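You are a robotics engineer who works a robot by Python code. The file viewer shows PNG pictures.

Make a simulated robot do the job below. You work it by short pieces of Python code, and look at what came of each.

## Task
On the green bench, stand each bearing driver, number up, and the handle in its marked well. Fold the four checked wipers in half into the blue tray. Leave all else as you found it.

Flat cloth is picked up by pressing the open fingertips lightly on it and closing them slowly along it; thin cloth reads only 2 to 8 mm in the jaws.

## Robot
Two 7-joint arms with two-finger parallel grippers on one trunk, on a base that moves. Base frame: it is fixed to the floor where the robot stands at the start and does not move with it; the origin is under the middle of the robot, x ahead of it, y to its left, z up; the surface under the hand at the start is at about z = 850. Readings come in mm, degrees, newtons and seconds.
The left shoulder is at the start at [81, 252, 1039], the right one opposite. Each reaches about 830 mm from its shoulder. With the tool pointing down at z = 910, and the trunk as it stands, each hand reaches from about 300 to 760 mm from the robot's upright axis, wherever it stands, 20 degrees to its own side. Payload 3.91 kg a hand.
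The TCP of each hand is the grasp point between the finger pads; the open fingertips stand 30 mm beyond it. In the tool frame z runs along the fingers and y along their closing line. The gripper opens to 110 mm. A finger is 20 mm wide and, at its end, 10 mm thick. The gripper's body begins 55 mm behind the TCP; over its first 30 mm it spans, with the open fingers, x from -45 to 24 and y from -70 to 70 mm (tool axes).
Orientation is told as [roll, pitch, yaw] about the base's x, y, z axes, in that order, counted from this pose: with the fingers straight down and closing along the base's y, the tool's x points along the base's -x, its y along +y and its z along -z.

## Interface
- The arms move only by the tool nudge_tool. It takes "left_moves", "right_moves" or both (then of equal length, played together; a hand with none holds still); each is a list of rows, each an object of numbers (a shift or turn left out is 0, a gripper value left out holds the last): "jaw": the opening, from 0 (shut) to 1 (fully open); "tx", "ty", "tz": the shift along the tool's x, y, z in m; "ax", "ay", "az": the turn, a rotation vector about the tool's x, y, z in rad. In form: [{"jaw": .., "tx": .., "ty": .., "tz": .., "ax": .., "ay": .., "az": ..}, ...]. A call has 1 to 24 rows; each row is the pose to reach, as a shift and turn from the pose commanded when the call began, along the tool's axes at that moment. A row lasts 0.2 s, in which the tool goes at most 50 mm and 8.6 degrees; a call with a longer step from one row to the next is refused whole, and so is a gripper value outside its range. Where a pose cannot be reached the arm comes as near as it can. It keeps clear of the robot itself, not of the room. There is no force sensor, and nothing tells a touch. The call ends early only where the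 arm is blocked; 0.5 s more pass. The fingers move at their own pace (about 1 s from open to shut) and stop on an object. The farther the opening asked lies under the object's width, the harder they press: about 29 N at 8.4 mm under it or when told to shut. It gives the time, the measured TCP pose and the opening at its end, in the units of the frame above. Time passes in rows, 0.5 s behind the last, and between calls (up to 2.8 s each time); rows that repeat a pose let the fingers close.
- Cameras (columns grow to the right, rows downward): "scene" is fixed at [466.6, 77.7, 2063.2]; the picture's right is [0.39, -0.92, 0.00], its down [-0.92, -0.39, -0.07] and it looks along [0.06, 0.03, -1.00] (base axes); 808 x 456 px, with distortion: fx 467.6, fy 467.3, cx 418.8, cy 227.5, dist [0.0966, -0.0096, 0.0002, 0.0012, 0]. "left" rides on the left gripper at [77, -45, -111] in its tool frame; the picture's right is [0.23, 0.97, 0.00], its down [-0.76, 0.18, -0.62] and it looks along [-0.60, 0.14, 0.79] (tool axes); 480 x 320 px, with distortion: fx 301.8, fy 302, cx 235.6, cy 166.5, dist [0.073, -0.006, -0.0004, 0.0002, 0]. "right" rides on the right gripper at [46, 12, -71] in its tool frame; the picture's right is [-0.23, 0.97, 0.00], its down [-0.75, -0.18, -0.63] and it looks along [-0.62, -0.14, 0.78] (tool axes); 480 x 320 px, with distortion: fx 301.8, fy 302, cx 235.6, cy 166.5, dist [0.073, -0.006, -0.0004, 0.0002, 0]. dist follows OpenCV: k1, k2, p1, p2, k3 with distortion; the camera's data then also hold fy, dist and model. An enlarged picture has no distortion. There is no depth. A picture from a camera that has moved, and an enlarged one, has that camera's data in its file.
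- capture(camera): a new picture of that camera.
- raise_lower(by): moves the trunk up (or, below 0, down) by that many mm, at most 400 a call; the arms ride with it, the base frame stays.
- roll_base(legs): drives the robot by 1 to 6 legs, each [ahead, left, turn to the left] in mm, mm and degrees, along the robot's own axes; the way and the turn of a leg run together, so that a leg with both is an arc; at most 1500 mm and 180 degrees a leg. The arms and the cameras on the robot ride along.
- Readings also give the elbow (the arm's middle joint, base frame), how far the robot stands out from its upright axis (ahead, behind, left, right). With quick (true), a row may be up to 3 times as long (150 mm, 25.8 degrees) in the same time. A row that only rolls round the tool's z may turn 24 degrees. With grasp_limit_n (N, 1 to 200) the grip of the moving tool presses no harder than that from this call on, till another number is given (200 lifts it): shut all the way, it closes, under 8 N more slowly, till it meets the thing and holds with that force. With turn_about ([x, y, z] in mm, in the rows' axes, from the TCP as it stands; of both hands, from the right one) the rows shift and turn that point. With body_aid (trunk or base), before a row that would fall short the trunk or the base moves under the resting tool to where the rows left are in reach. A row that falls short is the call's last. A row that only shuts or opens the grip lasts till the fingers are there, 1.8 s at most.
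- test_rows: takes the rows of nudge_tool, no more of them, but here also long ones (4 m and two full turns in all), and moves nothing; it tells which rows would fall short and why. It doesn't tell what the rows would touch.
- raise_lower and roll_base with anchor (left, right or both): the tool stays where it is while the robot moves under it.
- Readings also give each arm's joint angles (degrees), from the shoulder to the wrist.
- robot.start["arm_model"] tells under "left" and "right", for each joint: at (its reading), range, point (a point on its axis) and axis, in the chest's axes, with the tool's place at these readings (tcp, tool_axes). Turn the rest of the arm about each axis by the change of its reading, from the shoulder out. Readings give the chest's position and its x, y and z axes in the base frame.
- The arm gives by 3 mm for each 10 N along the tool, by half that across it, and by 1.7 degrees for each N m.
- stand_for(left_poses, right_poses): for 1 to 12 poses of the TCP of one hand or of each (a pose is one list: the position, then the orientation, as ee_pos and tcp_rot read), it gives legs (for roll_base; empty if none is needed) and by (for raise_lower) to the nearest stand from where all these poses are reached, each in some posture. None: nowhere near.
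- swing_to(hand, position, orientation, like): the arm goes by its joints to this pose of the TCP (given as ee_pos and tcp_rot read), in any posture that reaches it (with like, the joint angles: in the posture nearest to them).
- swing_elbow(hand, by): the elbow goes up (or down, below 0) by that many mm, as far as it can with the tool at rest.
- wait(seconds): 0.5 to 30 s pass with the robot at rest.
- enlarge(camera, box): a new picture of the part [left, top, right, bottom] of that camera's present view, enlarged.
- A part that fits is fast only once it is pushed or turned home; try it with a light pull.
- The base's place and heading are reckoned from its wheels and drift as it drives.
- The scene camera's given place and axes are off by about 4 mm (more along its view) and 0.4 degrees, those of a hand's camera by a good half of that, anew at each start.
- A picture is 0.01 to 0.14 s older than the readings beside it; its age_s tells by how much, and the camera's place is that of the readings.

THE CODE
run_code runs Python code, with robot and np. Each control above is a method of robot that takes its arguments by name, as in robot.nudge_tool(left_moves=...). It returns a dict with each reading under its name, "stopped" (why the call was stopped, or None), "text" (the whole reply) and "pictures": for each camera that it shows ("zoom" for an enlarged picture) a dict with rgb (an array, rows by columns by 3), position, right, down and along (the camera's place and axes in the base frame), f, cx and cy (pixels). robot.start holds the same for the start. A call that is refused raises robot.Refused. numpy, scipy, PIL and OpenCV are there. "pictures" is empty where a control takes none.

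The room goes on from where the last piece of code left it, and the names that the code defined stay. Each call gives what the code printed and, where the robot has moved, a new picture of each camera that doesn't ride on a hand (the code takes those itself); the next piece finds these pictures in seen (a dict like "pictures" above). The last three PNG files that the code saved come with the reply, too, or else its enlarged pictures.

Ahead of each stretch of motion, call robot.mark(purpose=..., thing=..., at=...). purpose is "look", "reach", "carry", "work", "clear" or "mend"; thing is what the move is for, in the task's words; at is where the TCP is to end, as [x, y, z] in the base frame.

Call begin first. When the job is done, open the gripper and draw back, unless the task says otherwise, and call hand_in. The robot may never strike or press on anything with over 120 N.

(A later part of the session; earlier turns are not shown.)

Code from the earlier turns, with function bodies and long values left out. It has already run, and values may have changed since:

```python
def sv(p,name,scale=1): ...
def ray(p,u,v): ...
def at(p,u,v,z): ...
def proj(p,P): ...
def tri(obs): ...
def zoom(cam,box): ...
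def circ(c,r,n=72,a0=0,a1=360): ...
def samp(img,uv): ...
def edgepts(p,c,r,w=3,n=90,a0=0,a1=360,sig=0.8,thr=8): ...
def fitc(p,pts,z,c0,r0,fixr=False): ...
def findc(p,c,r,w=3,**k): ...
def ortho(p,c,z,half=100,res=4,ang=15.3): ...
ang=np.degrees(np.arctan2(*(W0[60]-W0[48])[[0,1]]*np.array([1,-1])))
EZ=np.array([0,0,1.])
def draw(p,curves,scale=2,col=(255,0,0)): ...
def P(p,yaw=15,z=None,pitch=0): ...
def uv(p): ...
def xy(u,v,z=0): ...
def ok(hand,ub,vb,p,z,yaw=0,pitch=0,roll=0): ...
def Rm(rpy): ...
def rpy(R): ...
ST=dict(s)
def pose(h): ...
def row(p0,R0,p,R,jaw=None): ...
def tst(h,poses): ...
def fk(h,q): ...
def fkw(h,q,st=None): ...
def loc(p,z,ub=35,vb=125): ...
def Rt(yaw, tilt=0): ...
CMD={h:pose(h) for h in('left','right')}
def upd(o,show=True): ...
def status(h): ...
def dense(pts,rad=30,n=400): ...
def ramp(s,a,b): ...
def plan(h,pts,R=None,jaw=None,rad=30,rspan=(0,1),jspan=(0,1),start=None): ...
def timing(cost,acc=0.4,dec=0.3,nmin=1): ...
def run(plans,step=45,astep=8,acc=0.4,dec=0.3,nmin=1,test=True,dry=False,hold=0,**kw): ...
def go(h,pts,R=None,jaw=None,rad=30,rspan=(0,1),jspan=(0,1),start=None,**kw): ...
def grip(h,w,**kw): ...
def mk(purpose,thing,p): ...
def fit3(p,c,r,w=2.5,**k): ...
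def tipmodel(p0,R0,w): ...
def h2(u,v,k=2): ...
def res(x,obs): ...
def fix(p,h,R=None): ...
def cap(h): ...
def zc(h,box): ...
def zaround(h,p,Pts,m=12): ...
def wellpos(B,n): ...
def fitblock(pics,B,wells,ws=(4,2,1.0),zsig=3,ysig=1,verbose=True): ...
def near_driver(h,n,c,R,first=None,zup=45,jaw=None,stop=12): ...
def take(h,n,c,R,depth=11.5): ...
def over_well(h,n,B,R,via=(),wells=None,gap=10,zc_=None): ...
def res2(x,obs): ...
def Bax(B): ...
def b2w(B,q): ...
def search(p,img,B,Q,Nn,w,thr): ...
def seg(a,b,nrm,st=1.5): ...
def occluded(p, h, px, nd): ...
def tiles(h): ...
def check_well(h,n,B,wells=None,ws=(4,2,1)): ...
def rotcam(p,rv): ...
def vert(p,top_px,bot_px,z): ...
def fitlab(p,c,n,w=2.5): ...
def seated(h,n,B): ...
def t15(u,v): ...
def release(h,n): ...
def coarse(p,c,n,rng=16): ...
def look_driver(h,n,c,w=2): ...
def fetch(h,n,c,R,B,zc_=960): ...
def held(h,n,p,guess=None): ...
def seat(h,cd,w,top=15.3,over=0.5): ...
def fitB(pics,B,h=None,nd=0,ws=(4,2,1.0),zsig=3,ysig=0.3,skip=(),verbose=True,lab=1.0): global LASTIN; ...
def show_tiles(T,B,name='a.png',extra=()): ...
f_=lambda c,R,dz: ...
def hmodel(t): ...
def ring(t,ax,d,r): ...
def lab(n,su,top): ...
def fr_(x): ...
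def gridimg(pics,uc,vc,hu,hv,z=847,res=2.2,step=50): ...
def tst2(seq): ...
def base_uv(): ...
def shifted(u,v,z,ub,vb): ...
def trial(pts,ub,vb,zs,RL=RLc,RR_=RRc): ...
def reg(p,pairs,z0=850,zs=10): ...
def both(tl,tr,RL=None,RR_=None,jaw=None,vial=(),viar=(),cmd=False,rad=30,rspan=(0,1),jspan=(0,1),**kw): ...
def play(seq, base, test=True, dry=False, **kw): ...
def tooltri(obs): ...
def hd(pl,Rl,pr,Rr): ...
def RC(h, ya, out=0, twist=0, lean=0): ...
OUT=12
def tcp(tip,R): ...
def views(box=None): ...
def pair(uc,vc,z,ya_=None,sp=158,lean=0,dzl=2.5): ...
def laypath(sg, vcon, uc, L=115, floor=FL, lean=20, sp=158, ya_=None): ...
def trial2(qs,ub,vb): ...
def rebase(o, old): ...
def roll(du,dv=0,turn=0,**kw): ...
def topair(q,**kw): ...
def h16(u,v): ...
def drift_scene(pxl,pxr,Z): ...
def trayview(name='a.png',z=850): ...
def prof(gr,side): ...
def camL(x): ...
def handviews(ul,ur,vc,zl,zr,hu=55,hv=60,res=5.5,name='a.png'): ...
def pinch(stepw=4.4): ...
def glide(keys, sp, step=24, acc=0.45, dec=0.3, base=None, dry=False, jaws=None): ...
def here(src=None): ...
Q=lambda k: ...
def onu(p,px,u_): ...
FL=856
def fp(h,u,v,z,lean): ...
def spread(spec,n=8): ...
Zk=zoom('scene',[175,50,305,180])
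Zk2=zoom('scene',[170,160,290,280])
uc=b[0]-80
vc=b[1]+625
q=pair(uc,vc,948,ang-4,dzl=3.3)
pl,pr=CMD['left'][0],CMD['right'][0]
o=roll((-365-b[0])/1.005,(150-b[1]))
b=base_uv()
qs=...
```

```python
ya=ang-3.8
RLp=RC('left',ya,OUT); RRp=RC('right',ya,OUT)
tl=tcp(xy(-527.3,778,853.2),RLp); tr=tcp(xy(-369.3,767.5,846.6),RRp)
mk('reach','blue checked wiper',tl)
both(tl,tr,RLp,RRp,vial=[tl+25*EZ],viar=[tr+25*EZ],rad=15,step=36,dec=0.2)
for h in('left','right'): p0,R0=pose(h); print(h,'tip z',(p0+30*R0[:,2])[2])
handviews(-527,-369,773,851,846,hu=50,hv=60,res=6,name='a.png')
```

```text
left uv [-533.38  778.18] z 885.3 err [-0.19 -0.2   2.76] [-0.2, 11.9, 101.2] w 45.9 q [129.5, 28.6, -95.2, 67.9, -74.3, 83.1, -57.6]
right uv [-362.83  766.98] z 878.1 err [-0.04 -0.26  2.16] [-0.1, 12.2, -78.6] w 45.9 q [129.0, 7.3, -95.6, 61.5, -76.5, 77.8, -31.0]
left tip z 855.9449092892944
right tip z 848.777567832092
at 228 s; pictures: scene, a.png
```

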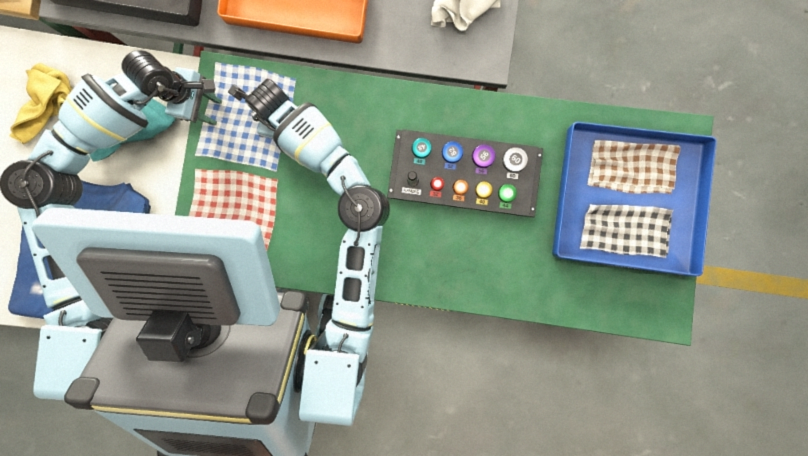

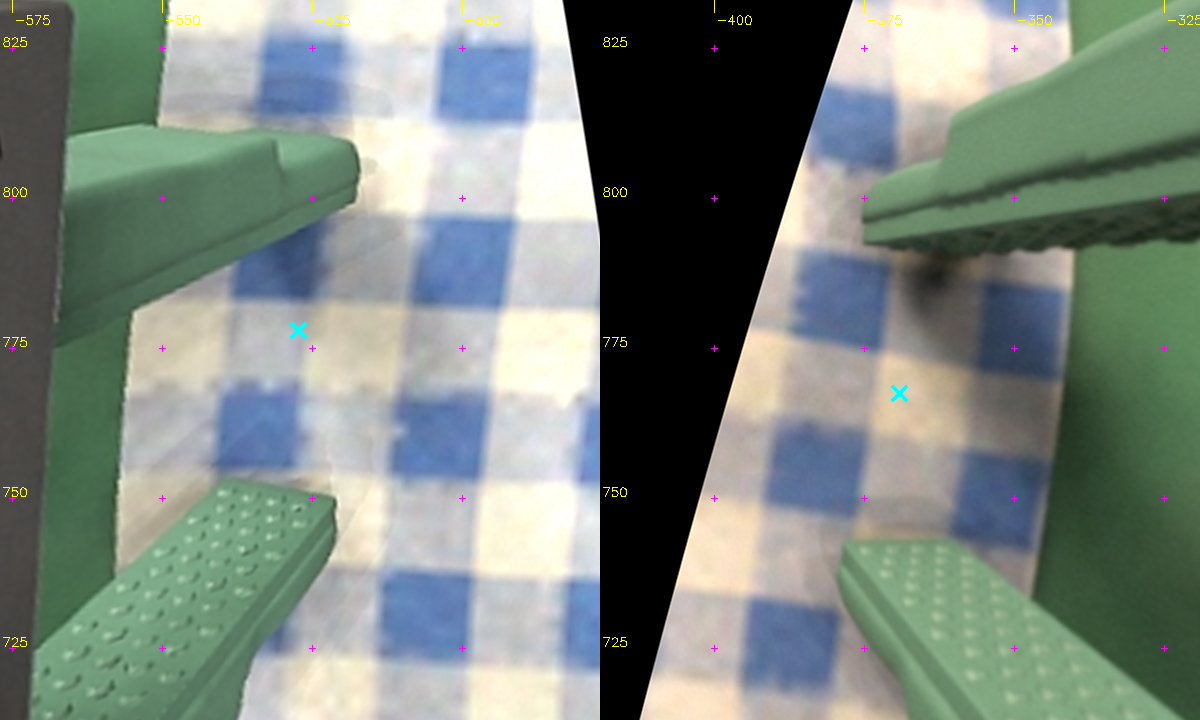

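```python
mk('work','blue checked wiper',CMD['left'][0])
pinch()
views([180,55,310,180])
```

```text
took 9.0
left [-0.59 -0.5   3.06] [-0.2, 12.2, 101.3] w 5.6
right [0.16 0.14 1.96] [0.2, 12.0, -78.5] w 2.3
at 237 s; pictures: scene, a.png, b.png
```

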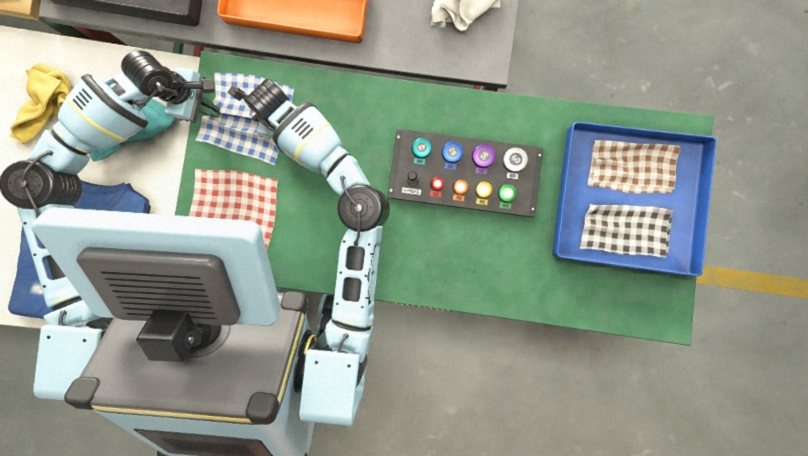

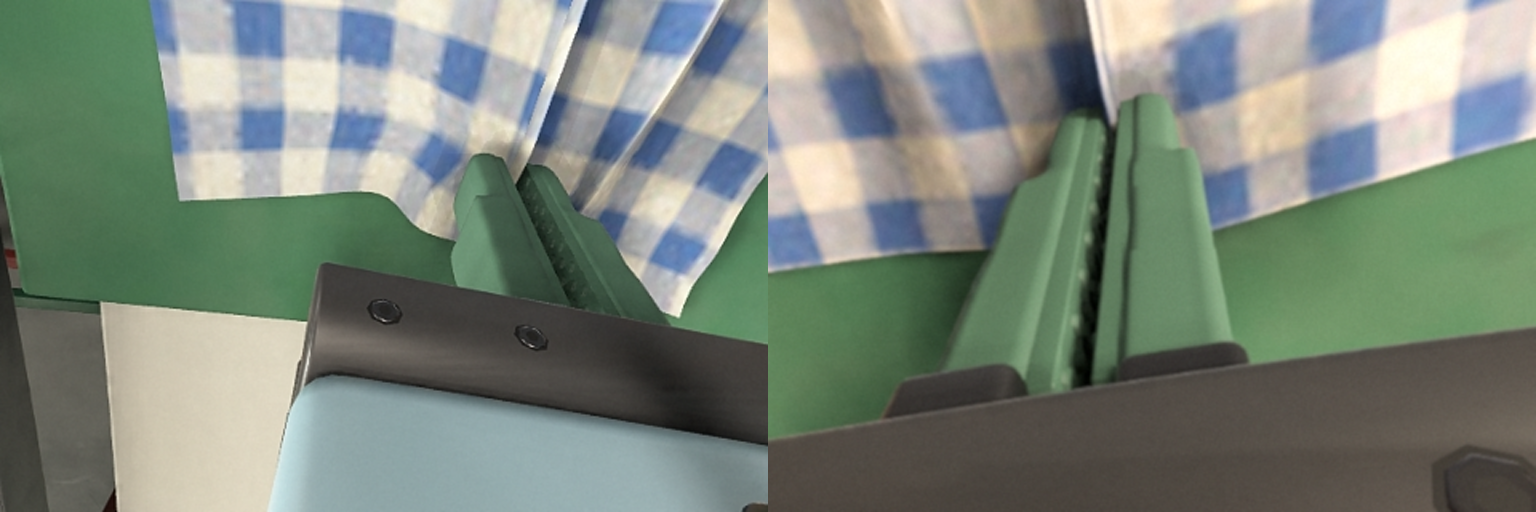

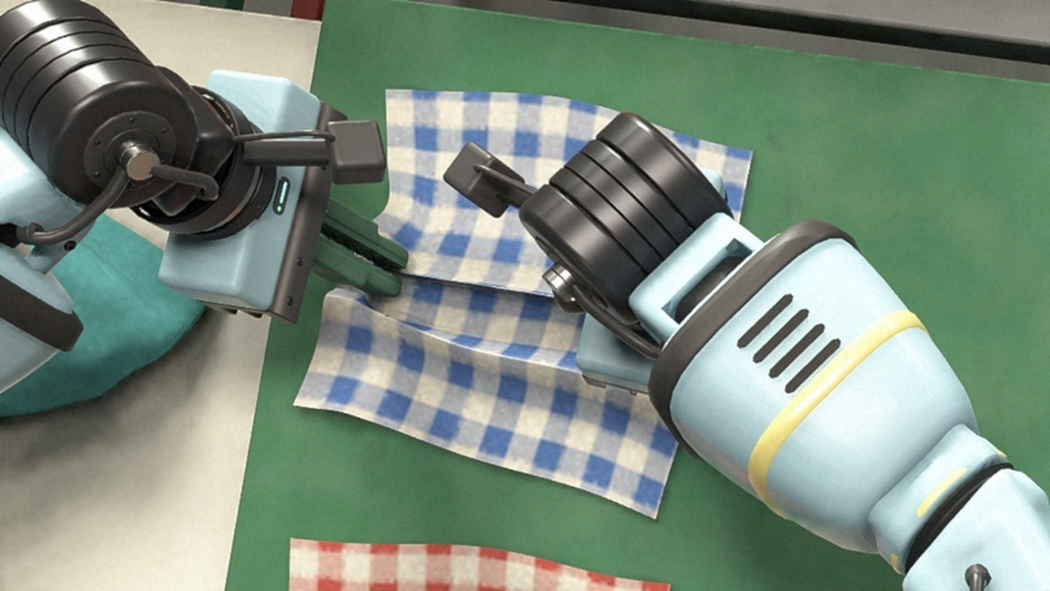

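```python
b=base_uv(); print(b, ST['robot x, y, heading'])
for off,ln in((35,15),(20,20),(0,20)):
    qs=[pair(-448,770,925,ang-3.8),pair(-420,785,1005,ang-2,lean=ln*0.6),pair(b[0]+off,b[1]+680,1045,lean=ln),pair(b[0]+off,b[1]+685,1000,lean=ln),pair(b[0]+off,b[1]+640,930,lean=22),pair(b[0]+off,b[1]+595,893,lean=27),pair(b[0]+off,b[1]+560,940,lean=22)]
    print(off,ln,trial2(qs,*b))
```

```text
[-330.3   146.94] [55.0, 357.3, 17.2]
35 15 every row is in reach
20 20 every row is in reach
0 20 every row is in reach
at 237 s; pictures: scene
```

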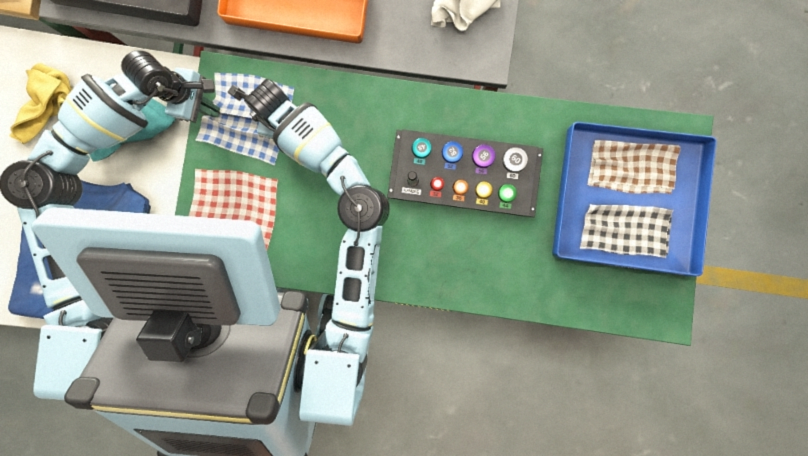

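```python
k0,sp0=here(); print(k0,sp0)
keys=[k0,(k0[0]+1,k0[1],925,0,k0[4]),(-420,783,1005,7,-2),(b[0]+35,b[1]+675,1046,14,0)]
mk('carry','blue checked wiper',pair(*keys[-1][:3],lean=14)['left'][0])
glide(keys,158,step=34,acc=0.3,dec=0.25)
views([200,20,340,150])
```

```text
[np.float64(-448.12344514750606), np.float64(772.5853527170838), np.float64(852.4167262841319), np.float64(0.1760126106105194), np.float64(-3.4883113735810105)] 157.77366153628068
left tip [-373.48  822.99] 1045.5 err [ 1.46 -0.56 -3.77] w 2.3 q [145.4, 2.1, -91.1, 41.8, -74.3, 88.0, -51.6]
right tip [-216.68  822.44] 1040.3 err [ 0.47  0.43 -2.37] w 2.3 q [145.2, 22.9, -90.7, 61.3, -75.9, 87.9, -48.9]
at 240 s; pictures: scene, a.png, b.png
```

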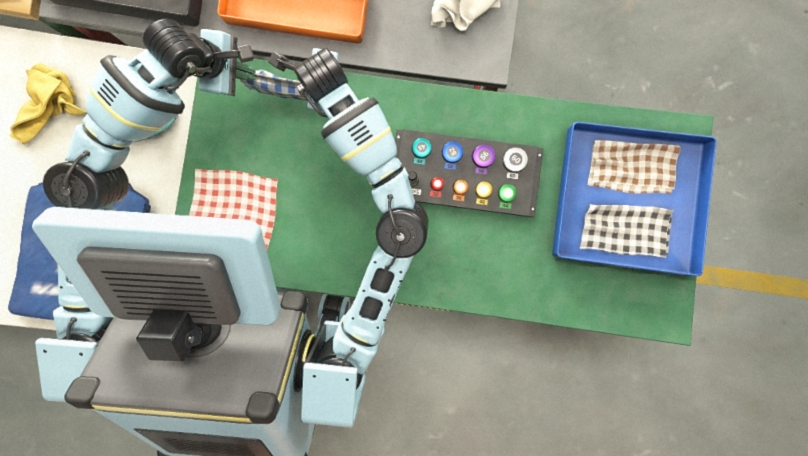

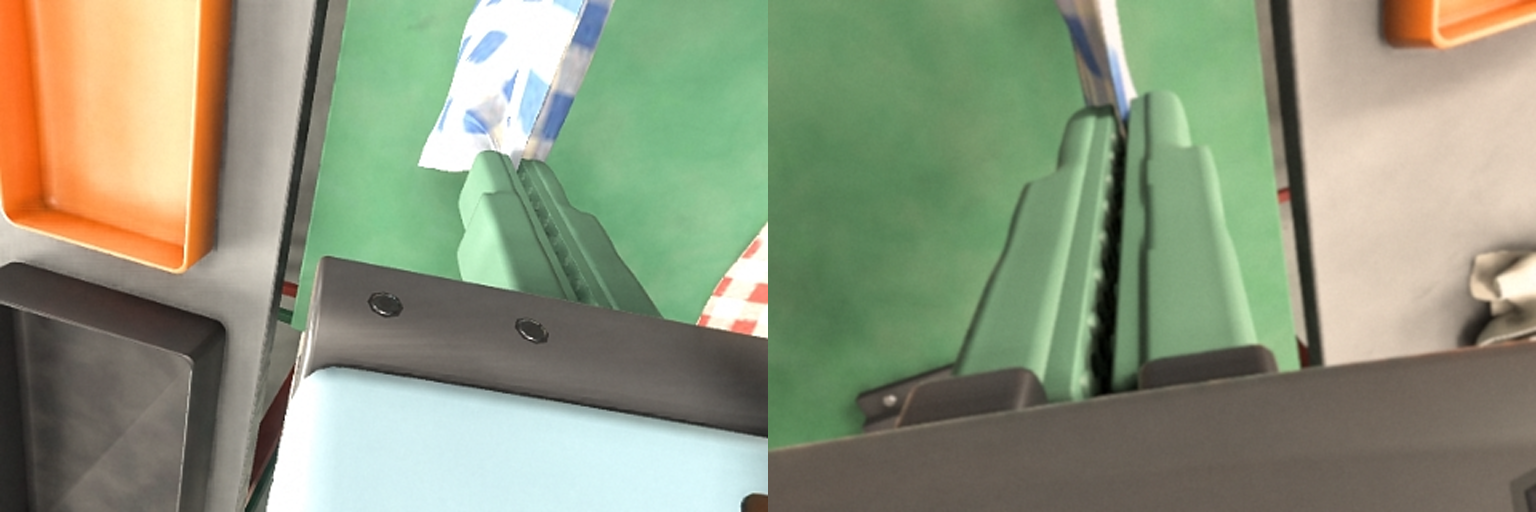

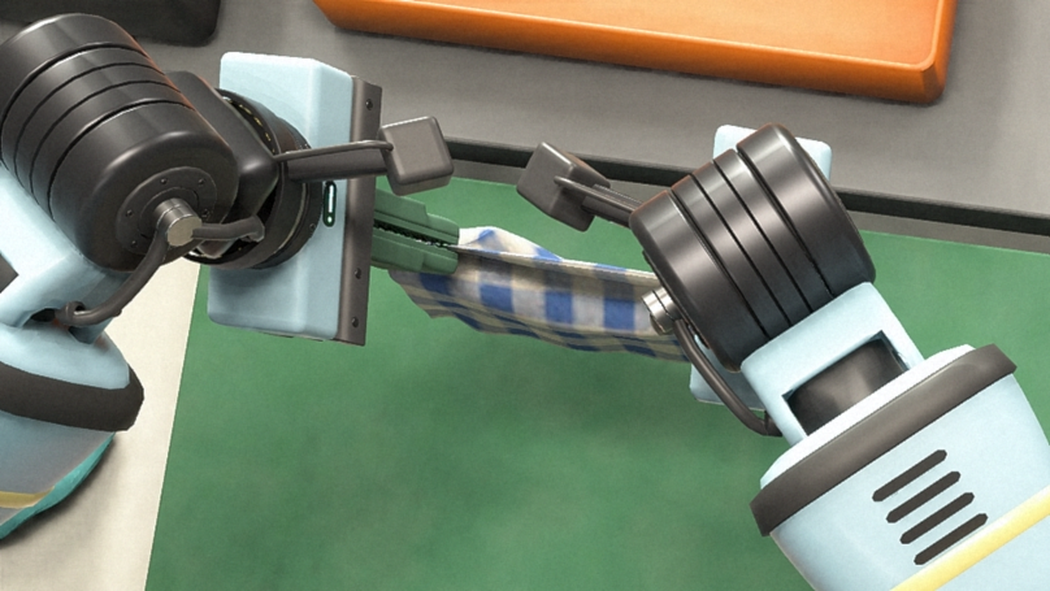

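```python
b=base_uv()
for ub,vb in((520,132),(505,138),(520,138)):
    qs=[pair(ub+35,vb+675,1046,lean=14),pair(558,832,1030,lean=20),pair(558,836,990,lean=21),pair(558,790,930,lean=24),pair(558,742,893,lean=27),pair(558,705,940,lean=22)]
    print(ub,vb,trial2(qs,ub,vb))
```

```text
520 132 every row is in reach
505 138 every row is in reach
520 138 every row is in reach
at 240 s; pictures: scene
```

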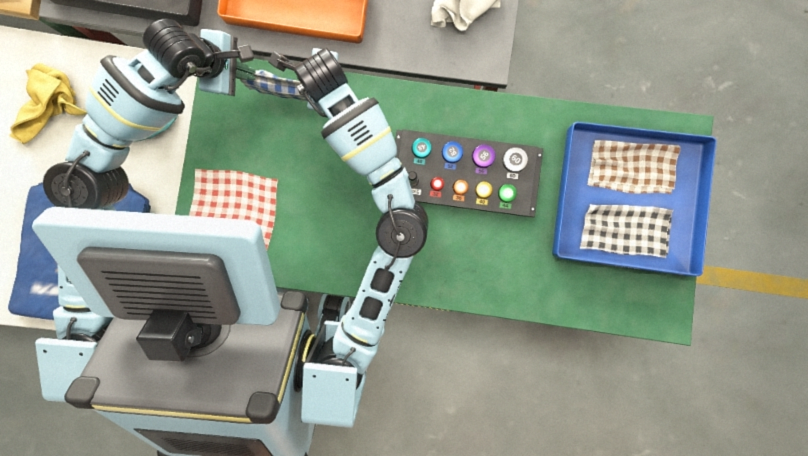

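```python
b=base_uv()
mk('carry','blue checked wiper',pair(550,808,1046,lean=14)['left'][0])
o=roll((515-b[0])/1.01,(134-b[1]))
views([560,90,750,220])
handviews(480,630,770,860,854,hu=100,hv=110,res=3.4,name='c.png')
```

```text
base [518.55 128.78] 17.4 took 8.8 tips [array([476.76, 807.78]), array([634.06, 807.87])] w 2.3 2.3
at 249 s; pictures: scene, a.png, b.png, c.png
```

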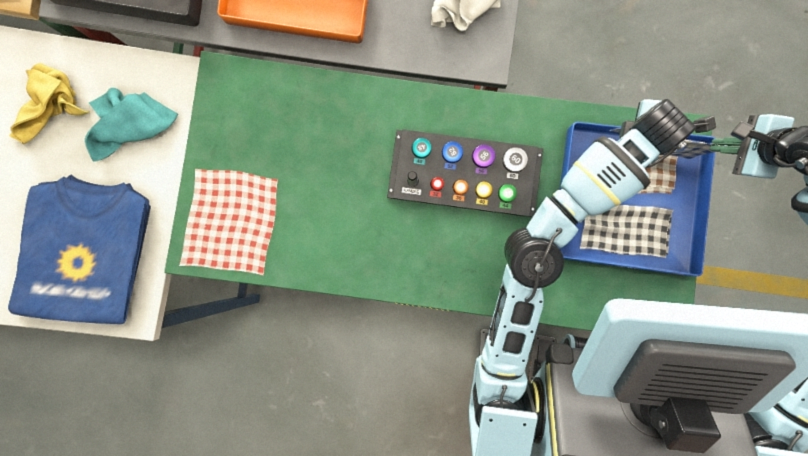

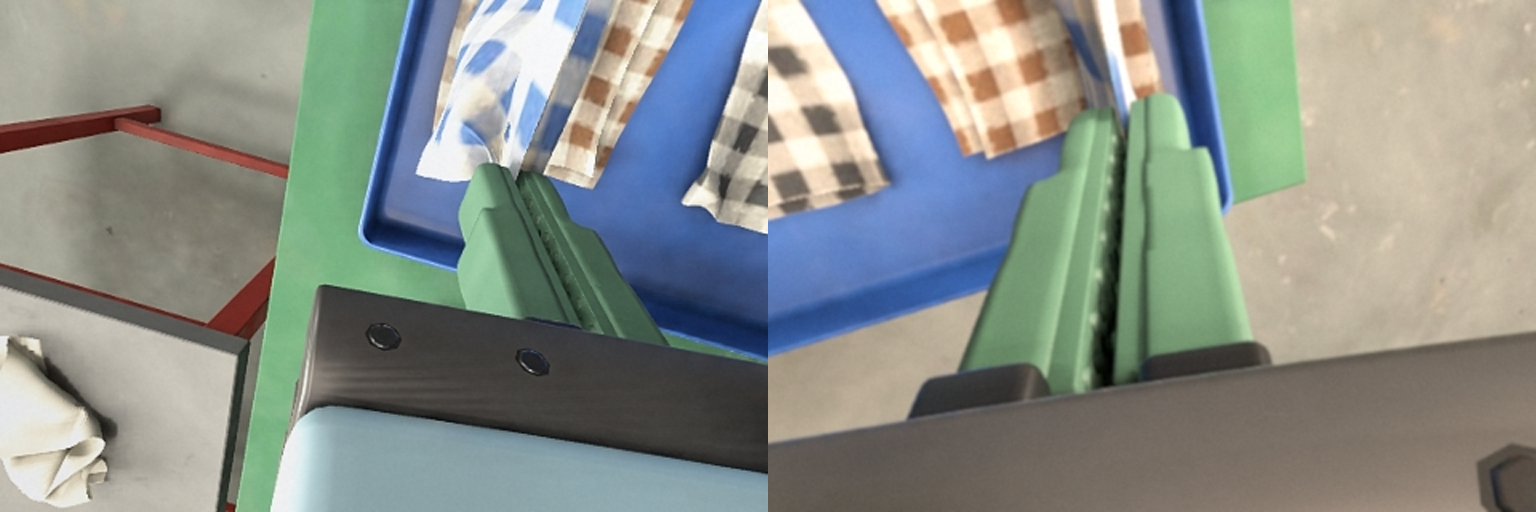

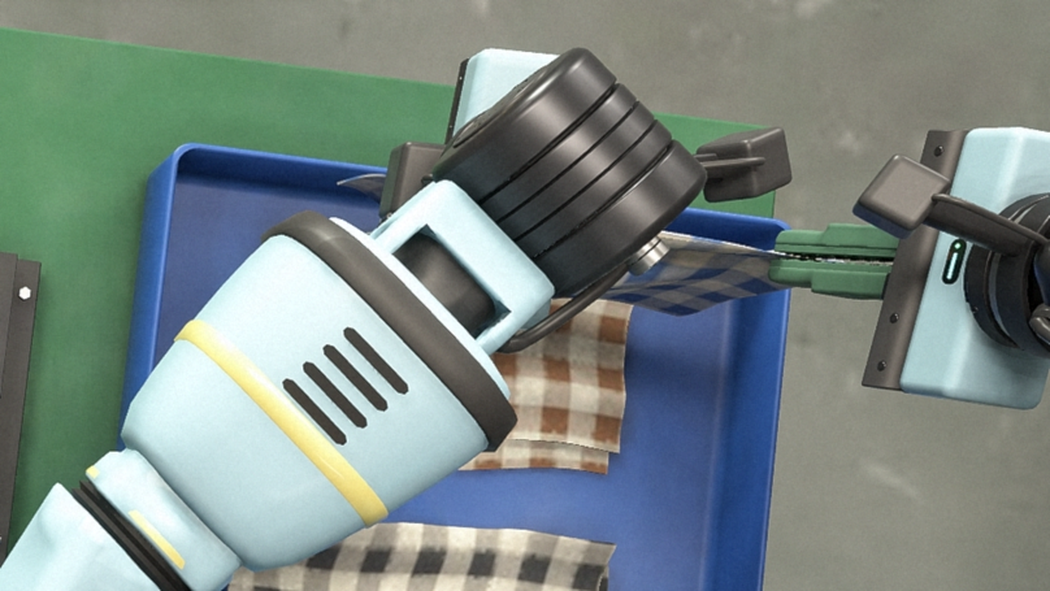

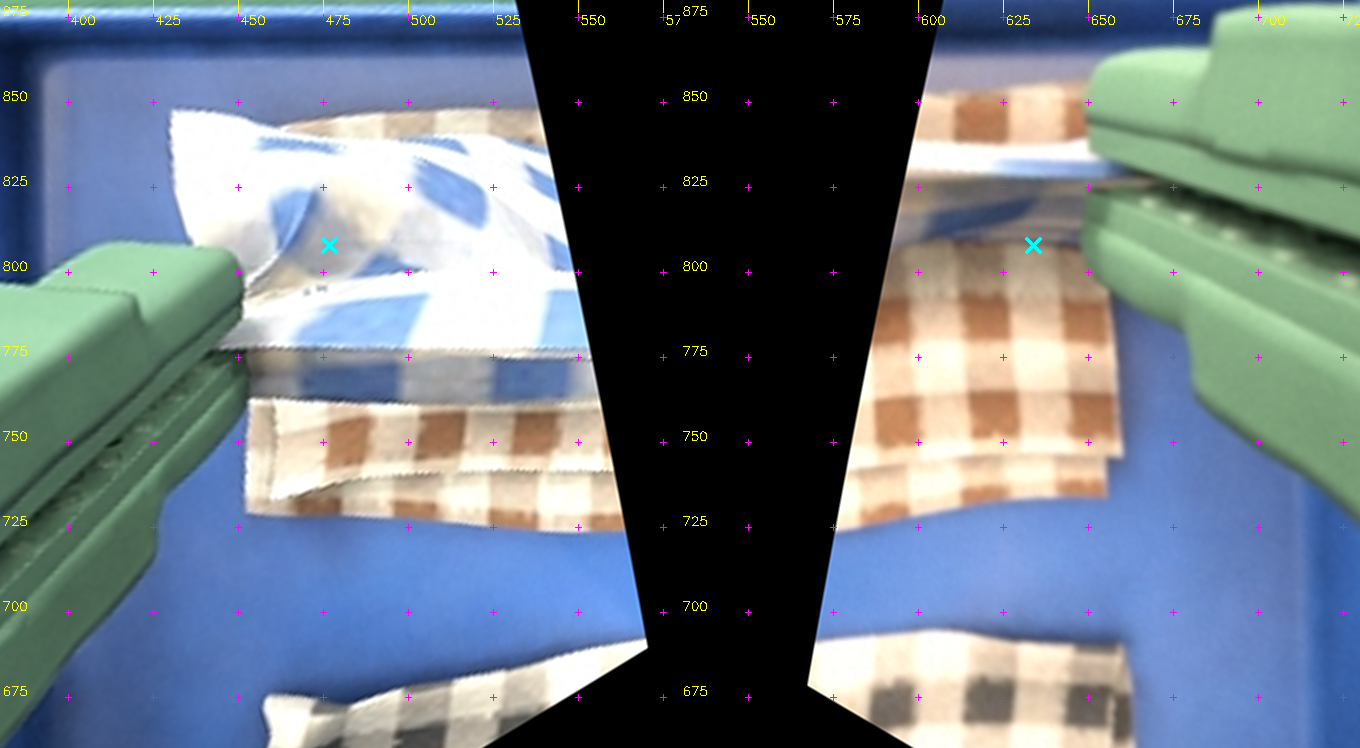

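```python
k0,sp0=here(); print(k0,sp0); uc=557
keys=[k0,(uc,822,FL+160,17,0),(uc,827,FL+136,18,0),(uc,815,FL+112,19,0),(uc,785,FL+80,22,0),(uc,755,FL+52,25,0),(uc,738,FL+40,26,0)]
glide(keys,158.5,step=17,dry=True)
mk('work','blue checked wiper',pair(*keys[-1][:3],lean=26)['left'][0])
glide(keys,158.5,step=17,acc=0.45,dec=0.35)
Zq=zoom('scene',[575,115,705,200])
sv(gridimg([Zq],555,785,140,95,z=860,res=4.5,step=25),'a.png')
handviews(490,630,790,866,860,hu=75,hv=90,res=4.5,name='b.png')
```

```text
[np.float64(555.4142213577054), np.float64(807.8260570002055), np.float64(1043.1399956938624), np.float64(13.702094248584682), np.float64(0.03366875331400039)] 157.29866371011138
14 rows: every row is in reach
left tip [478.42 738.77] 898.7 err [ 0.86 -0.38 -0.67] w 2.3 q [139.7, 21.4, -101.9, 95.2, -97.1, 63.0, -17.1]
right tip [635.61 738.17] 892.2 err [-0.07  0.59 -0.57] w 2.3 q [136.7, 41.0, -98.9, 106.3, -100.6, 66.0, -21.5]
at 253 s; pictures: scene, a.png, b.png
```

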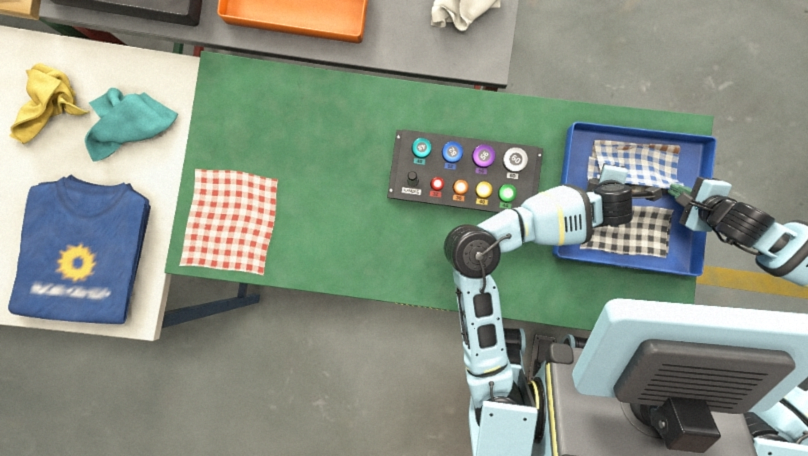

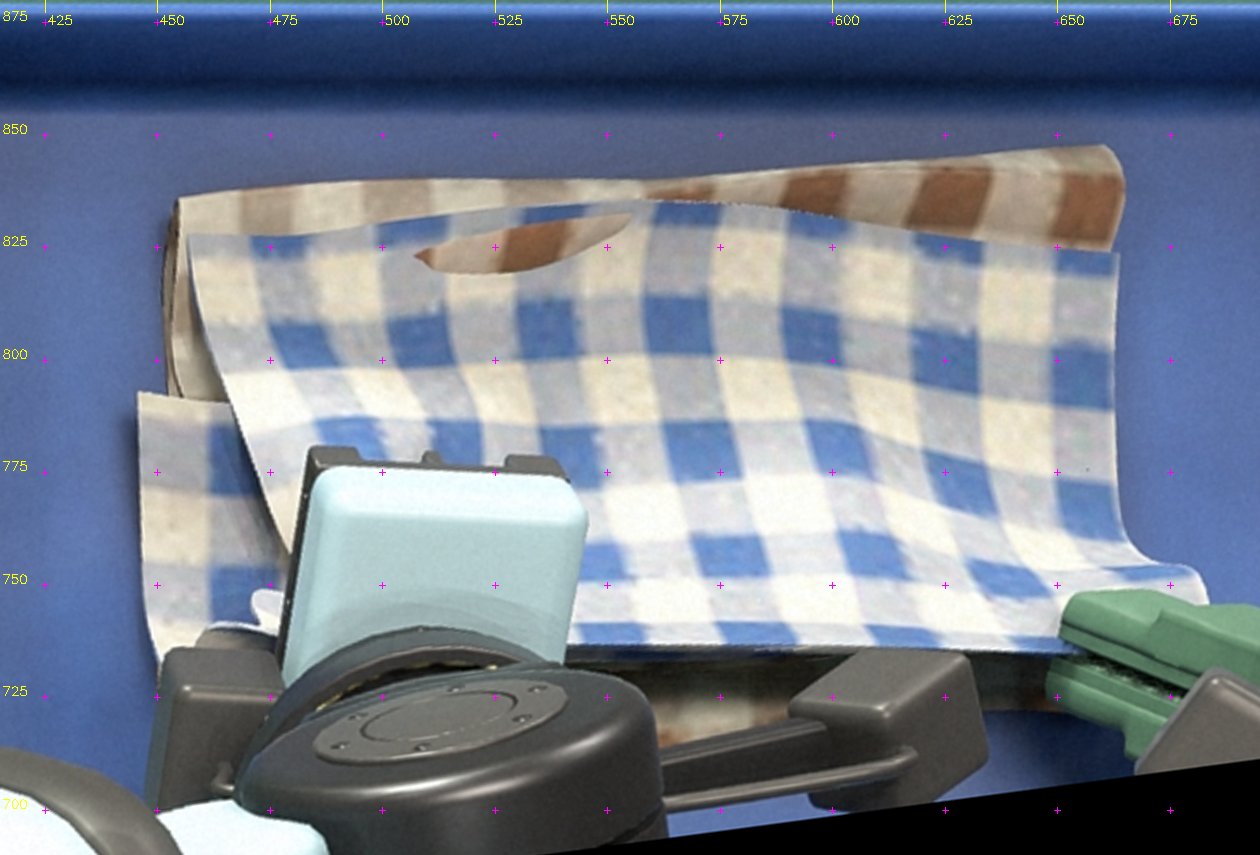

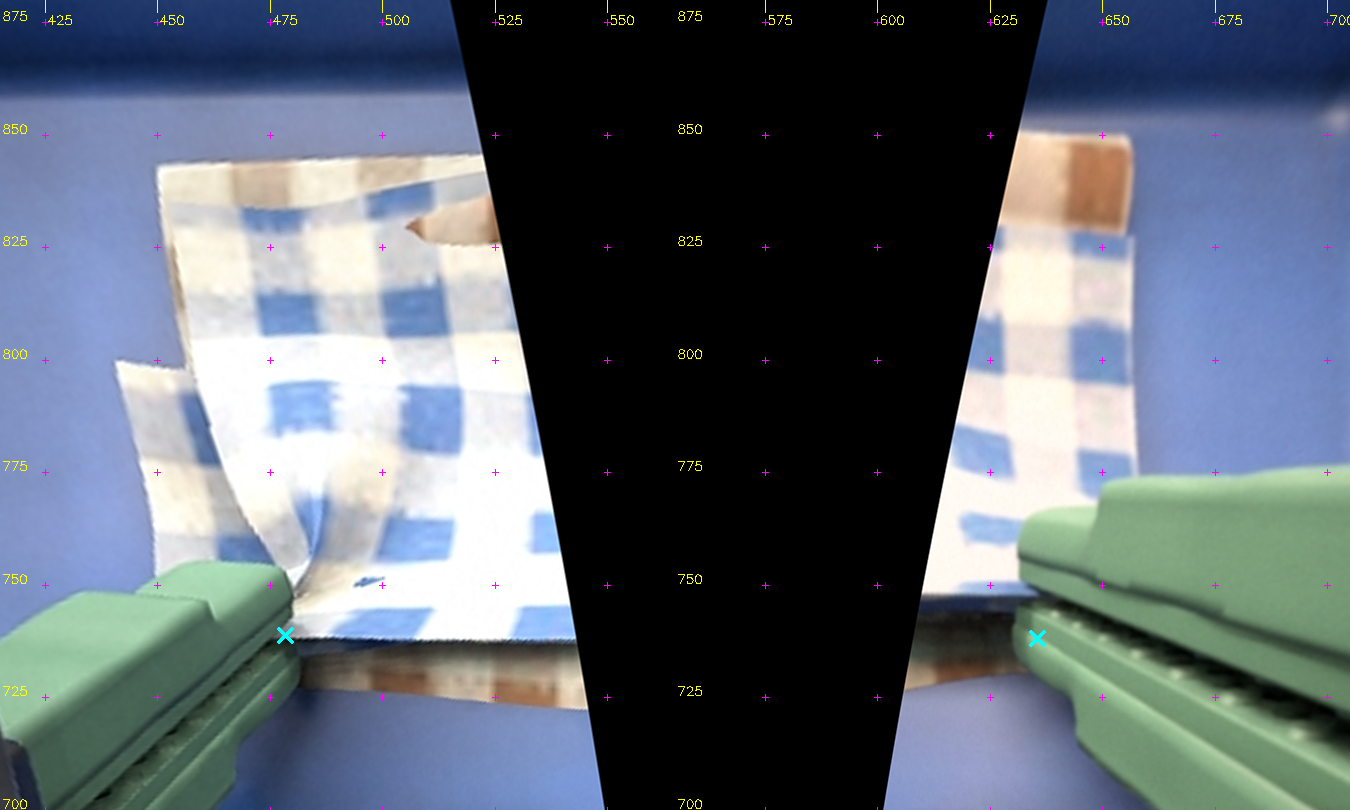

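```python
k0,sp0=here(CMD); print(k0,sp0)
keys=[k0,(k0[0]-3,k0[1]-29,FL+38,26,1.5)]
mk('work','blue checked wiper',pair(*keys[-1][:3],ang+1.5,lean=26)['left'][0])
glide(keys,159,step=11,base=dict(CMD))
Zq=zoom('scene',[575,120,705,205])
sv(gridimg([Zq],555,770,140,95,z=860,res=4.5,step=25),'a.png')
handviews(490,630,765,866,860,hu=75,hv=90,res=4.5,name='b.png')
```

```text
[np.float64(557.0), np.float64(738.0000000000001), np.float64(896.0), np.float64(26.000000000000004), np.float64(6.3244446148356564e-15)] 158.50000000000003
left tip [474.78 707.48] 897.5 err [0.56 0.05 0.13] w 2.3 q [140.8, 23.6, -102.0, 103.0, -99.6, 64.4, -9.8]
right tip [632.91 711.65] 890.6 err [ 0.39  0.56 -0.17] w 2.3 q [136.8, 43.0, -98.4, 112.1, -101.6, 66.6, -18.7]
at 254 s; pictures: scene, a.png, b.png
```

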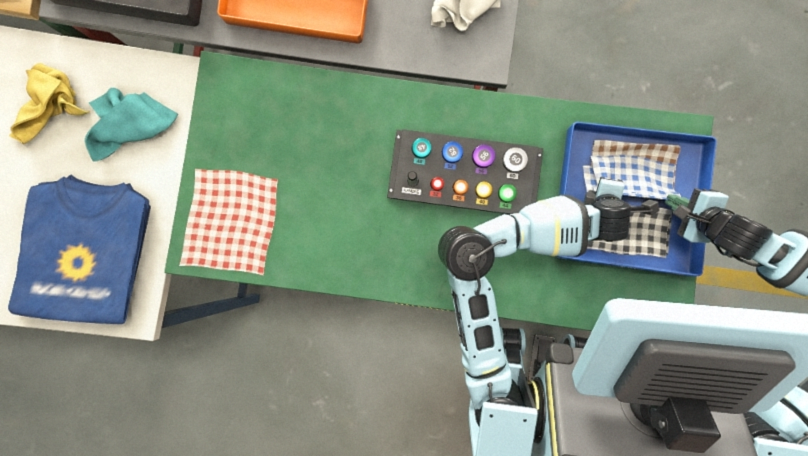

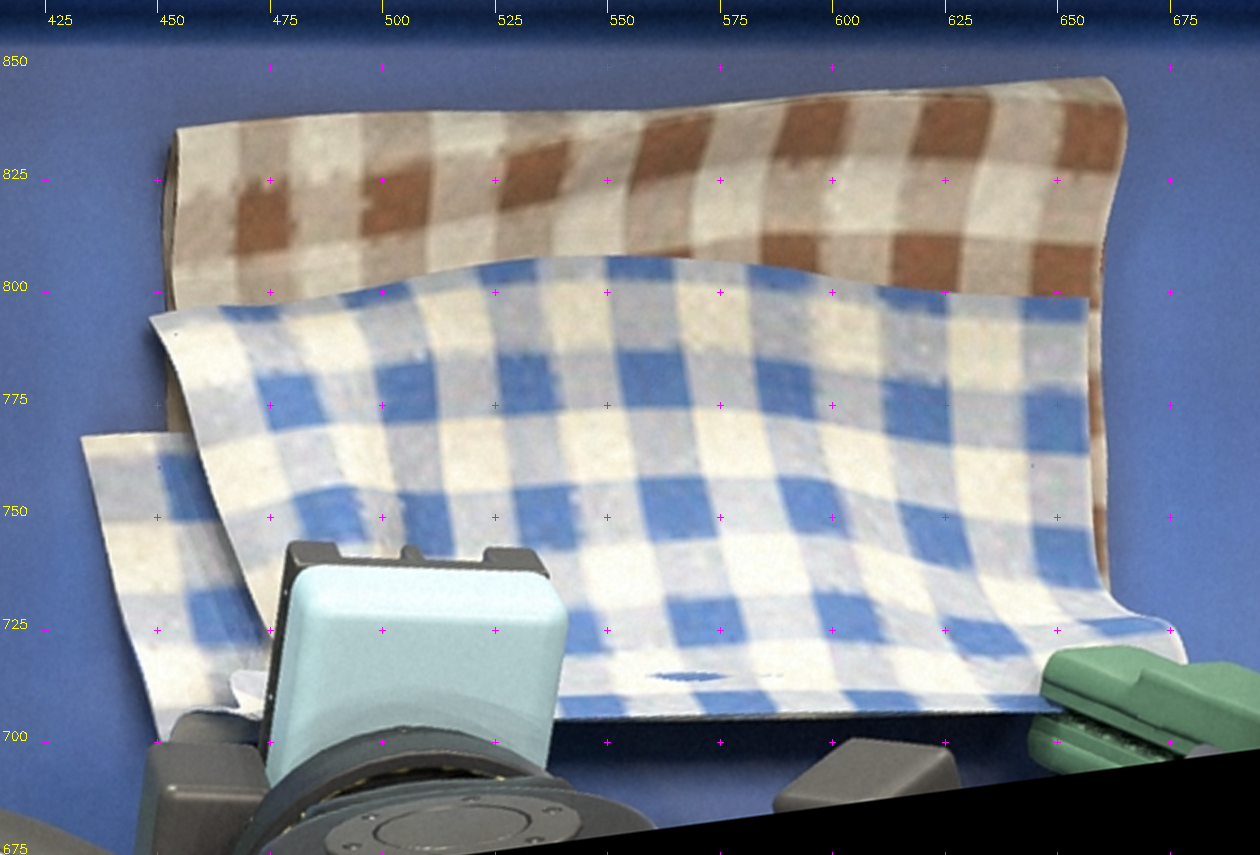

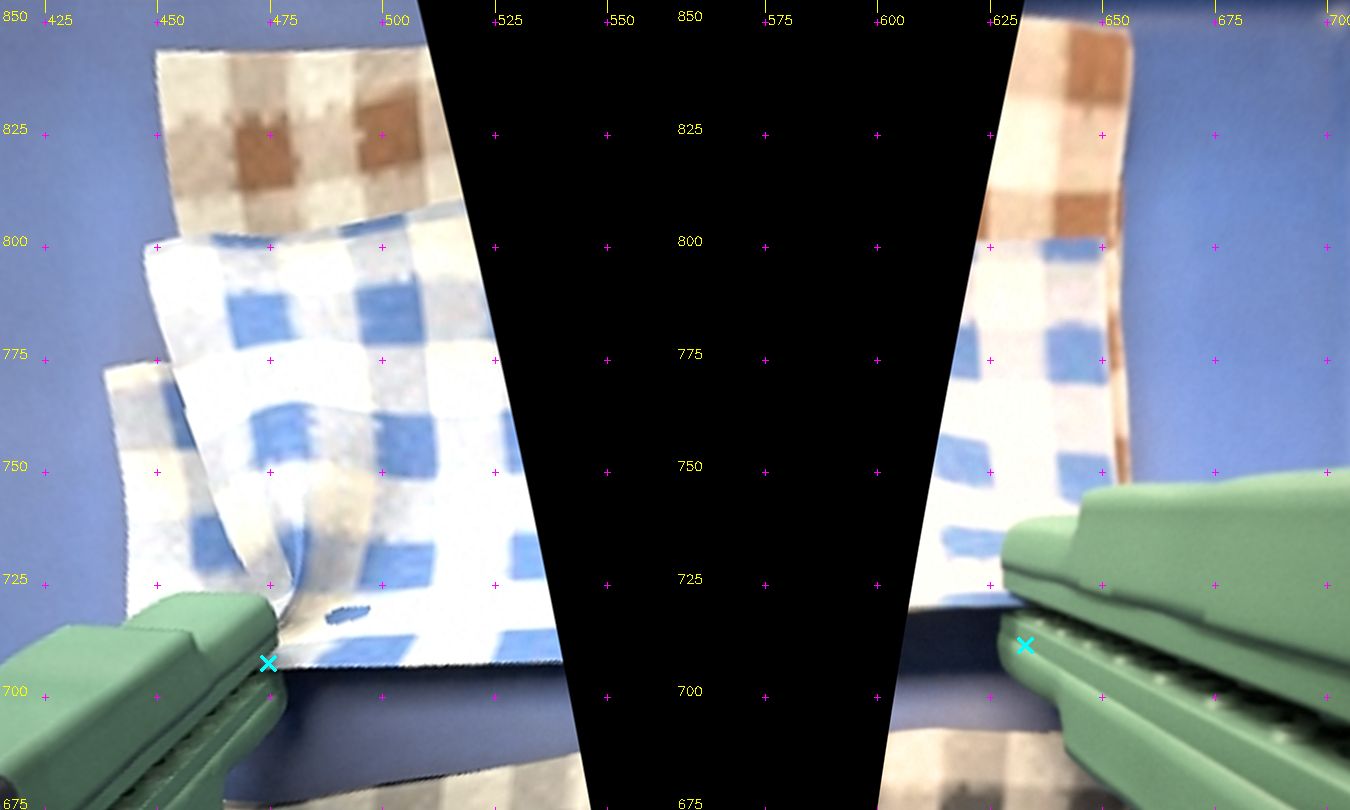

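```python
k0,sp0=here(CMD); print(k0,sp0)
keys=[k0,(k0[0],k0[1]+3,FL+15,32,1.5)]
mk('work','blue checked wiper',pair(*keys[-1][:3],ang+1.5,lean=32)['left'][0])
glide(keys,159,step=10,base=dict(CMD))
Zq=zoom('scene',[575,120,705,205])
sv(gridimg([Zq],555,770,140,95,z=860,res=4.5,step=25),'a.png')
handviews(490,630,765,866,860,hu=75,hv=90,res=4.5,name='b.png')
```

```text
[np.float64(554.0), np.float64(709.0), np.float64(894.0), np.float64(25.992263654966834), np.float64(1.5000000000000036)] 159.00000000000003
left tip [474.68 709.83] 874.0 err [ 0.03 -0.06 -0.29] w 2.3 q [138.9, 23.9, -104.9, 107.2, -110.9, 62.1, -2.7]
right tip [632.5  714.74] 867.7 err [0.56 1.05 0.11] w 2.3 q [134.7, 43.9, -101.4, 116.0, -112.6, 62.8, -13.4]
at 256 s; pictures: scene, a.png, b.png
```

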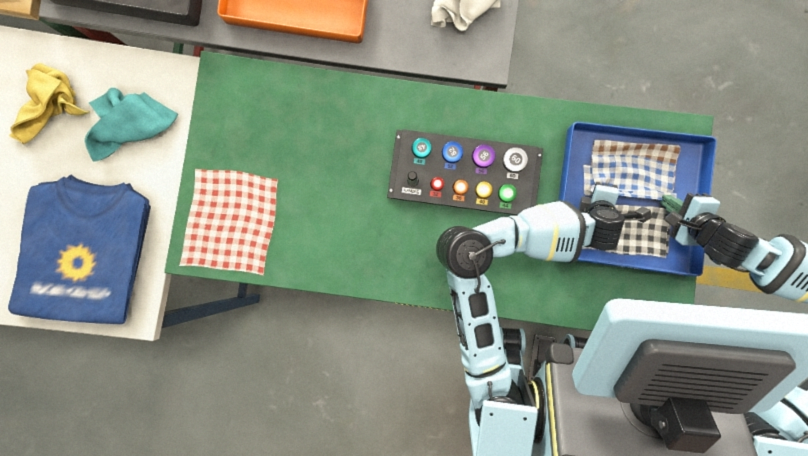

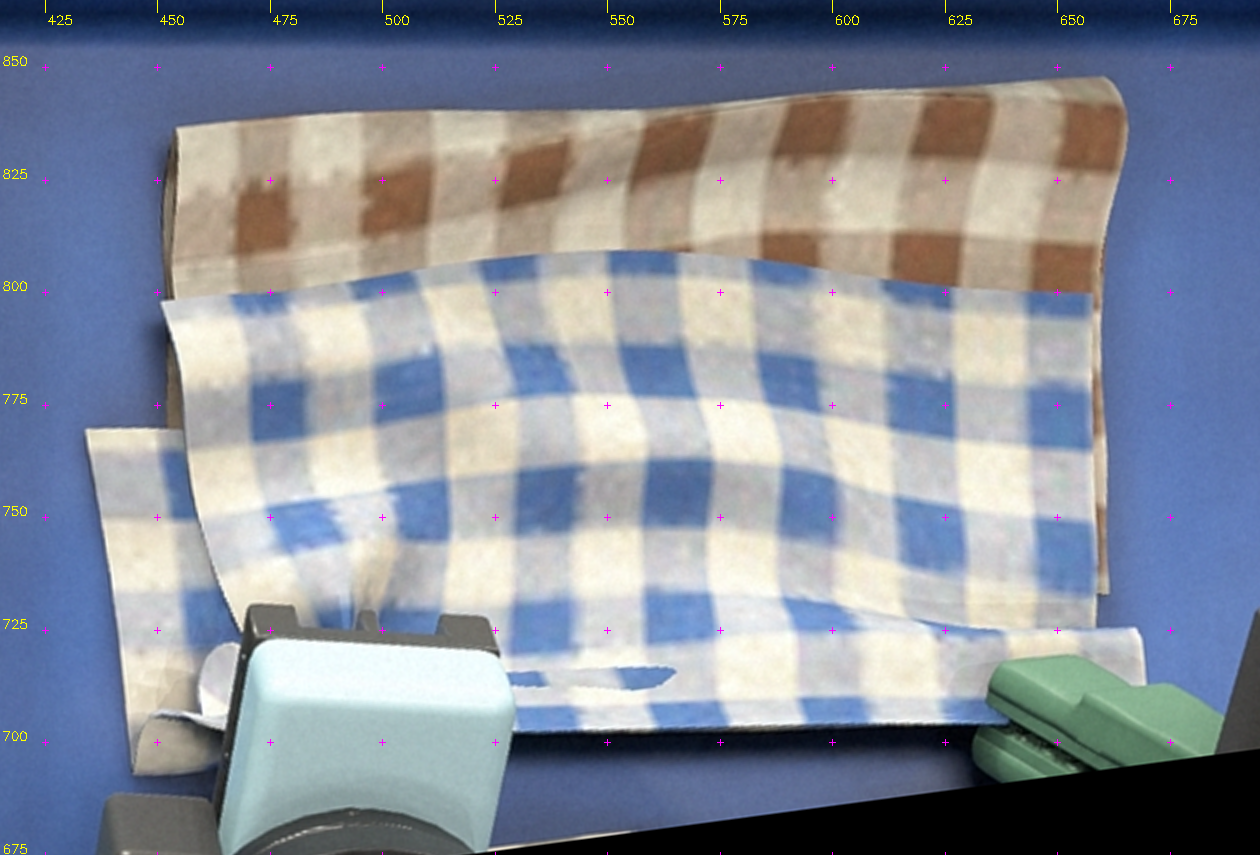

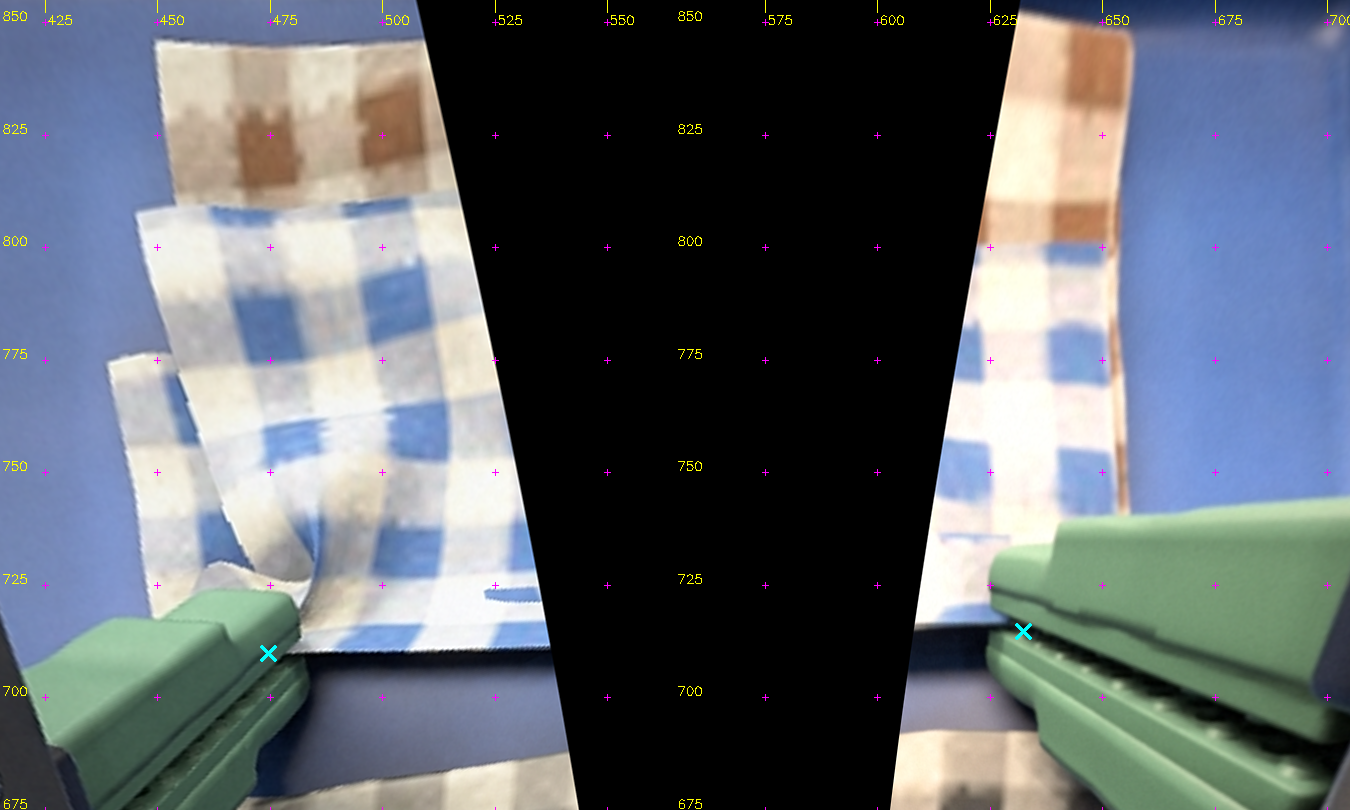

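```python
k0,sp0=here(CMD); uc=557
up=[k0,(555,738,FL+62,28,1),(556,795,FL+122,23,0),(uc,838,FL+150,20,0)]
glide(up,159,step=24,base=dict(CMD),dry=True)
mk('mend','blue checked wiper',pair(*up[-1][:3],lean=20)['left'][0])
glide(up,159,step=24,base=dict(CMD),acc=0.4,dec=0.22)
views([580,95,740,205])
```

```text
11 rows: every row is in reach
left tip [478.12 838.03] 1008.3 err [ 0.11 -0.43 -1.07] w 2.3 q [141.8, 4.4, -92.9, 47.1, -79.1, 78.0, -51.0]
right tip [635.44 838.02] 1002.1 err [-0.25  1.02 -0.57] w 2.3 q [141.5, 24.6, -92.0, 64.6, -82.0, 79.0, -48.9]
at 260 s; pictures: scene, a.png, b.png
```

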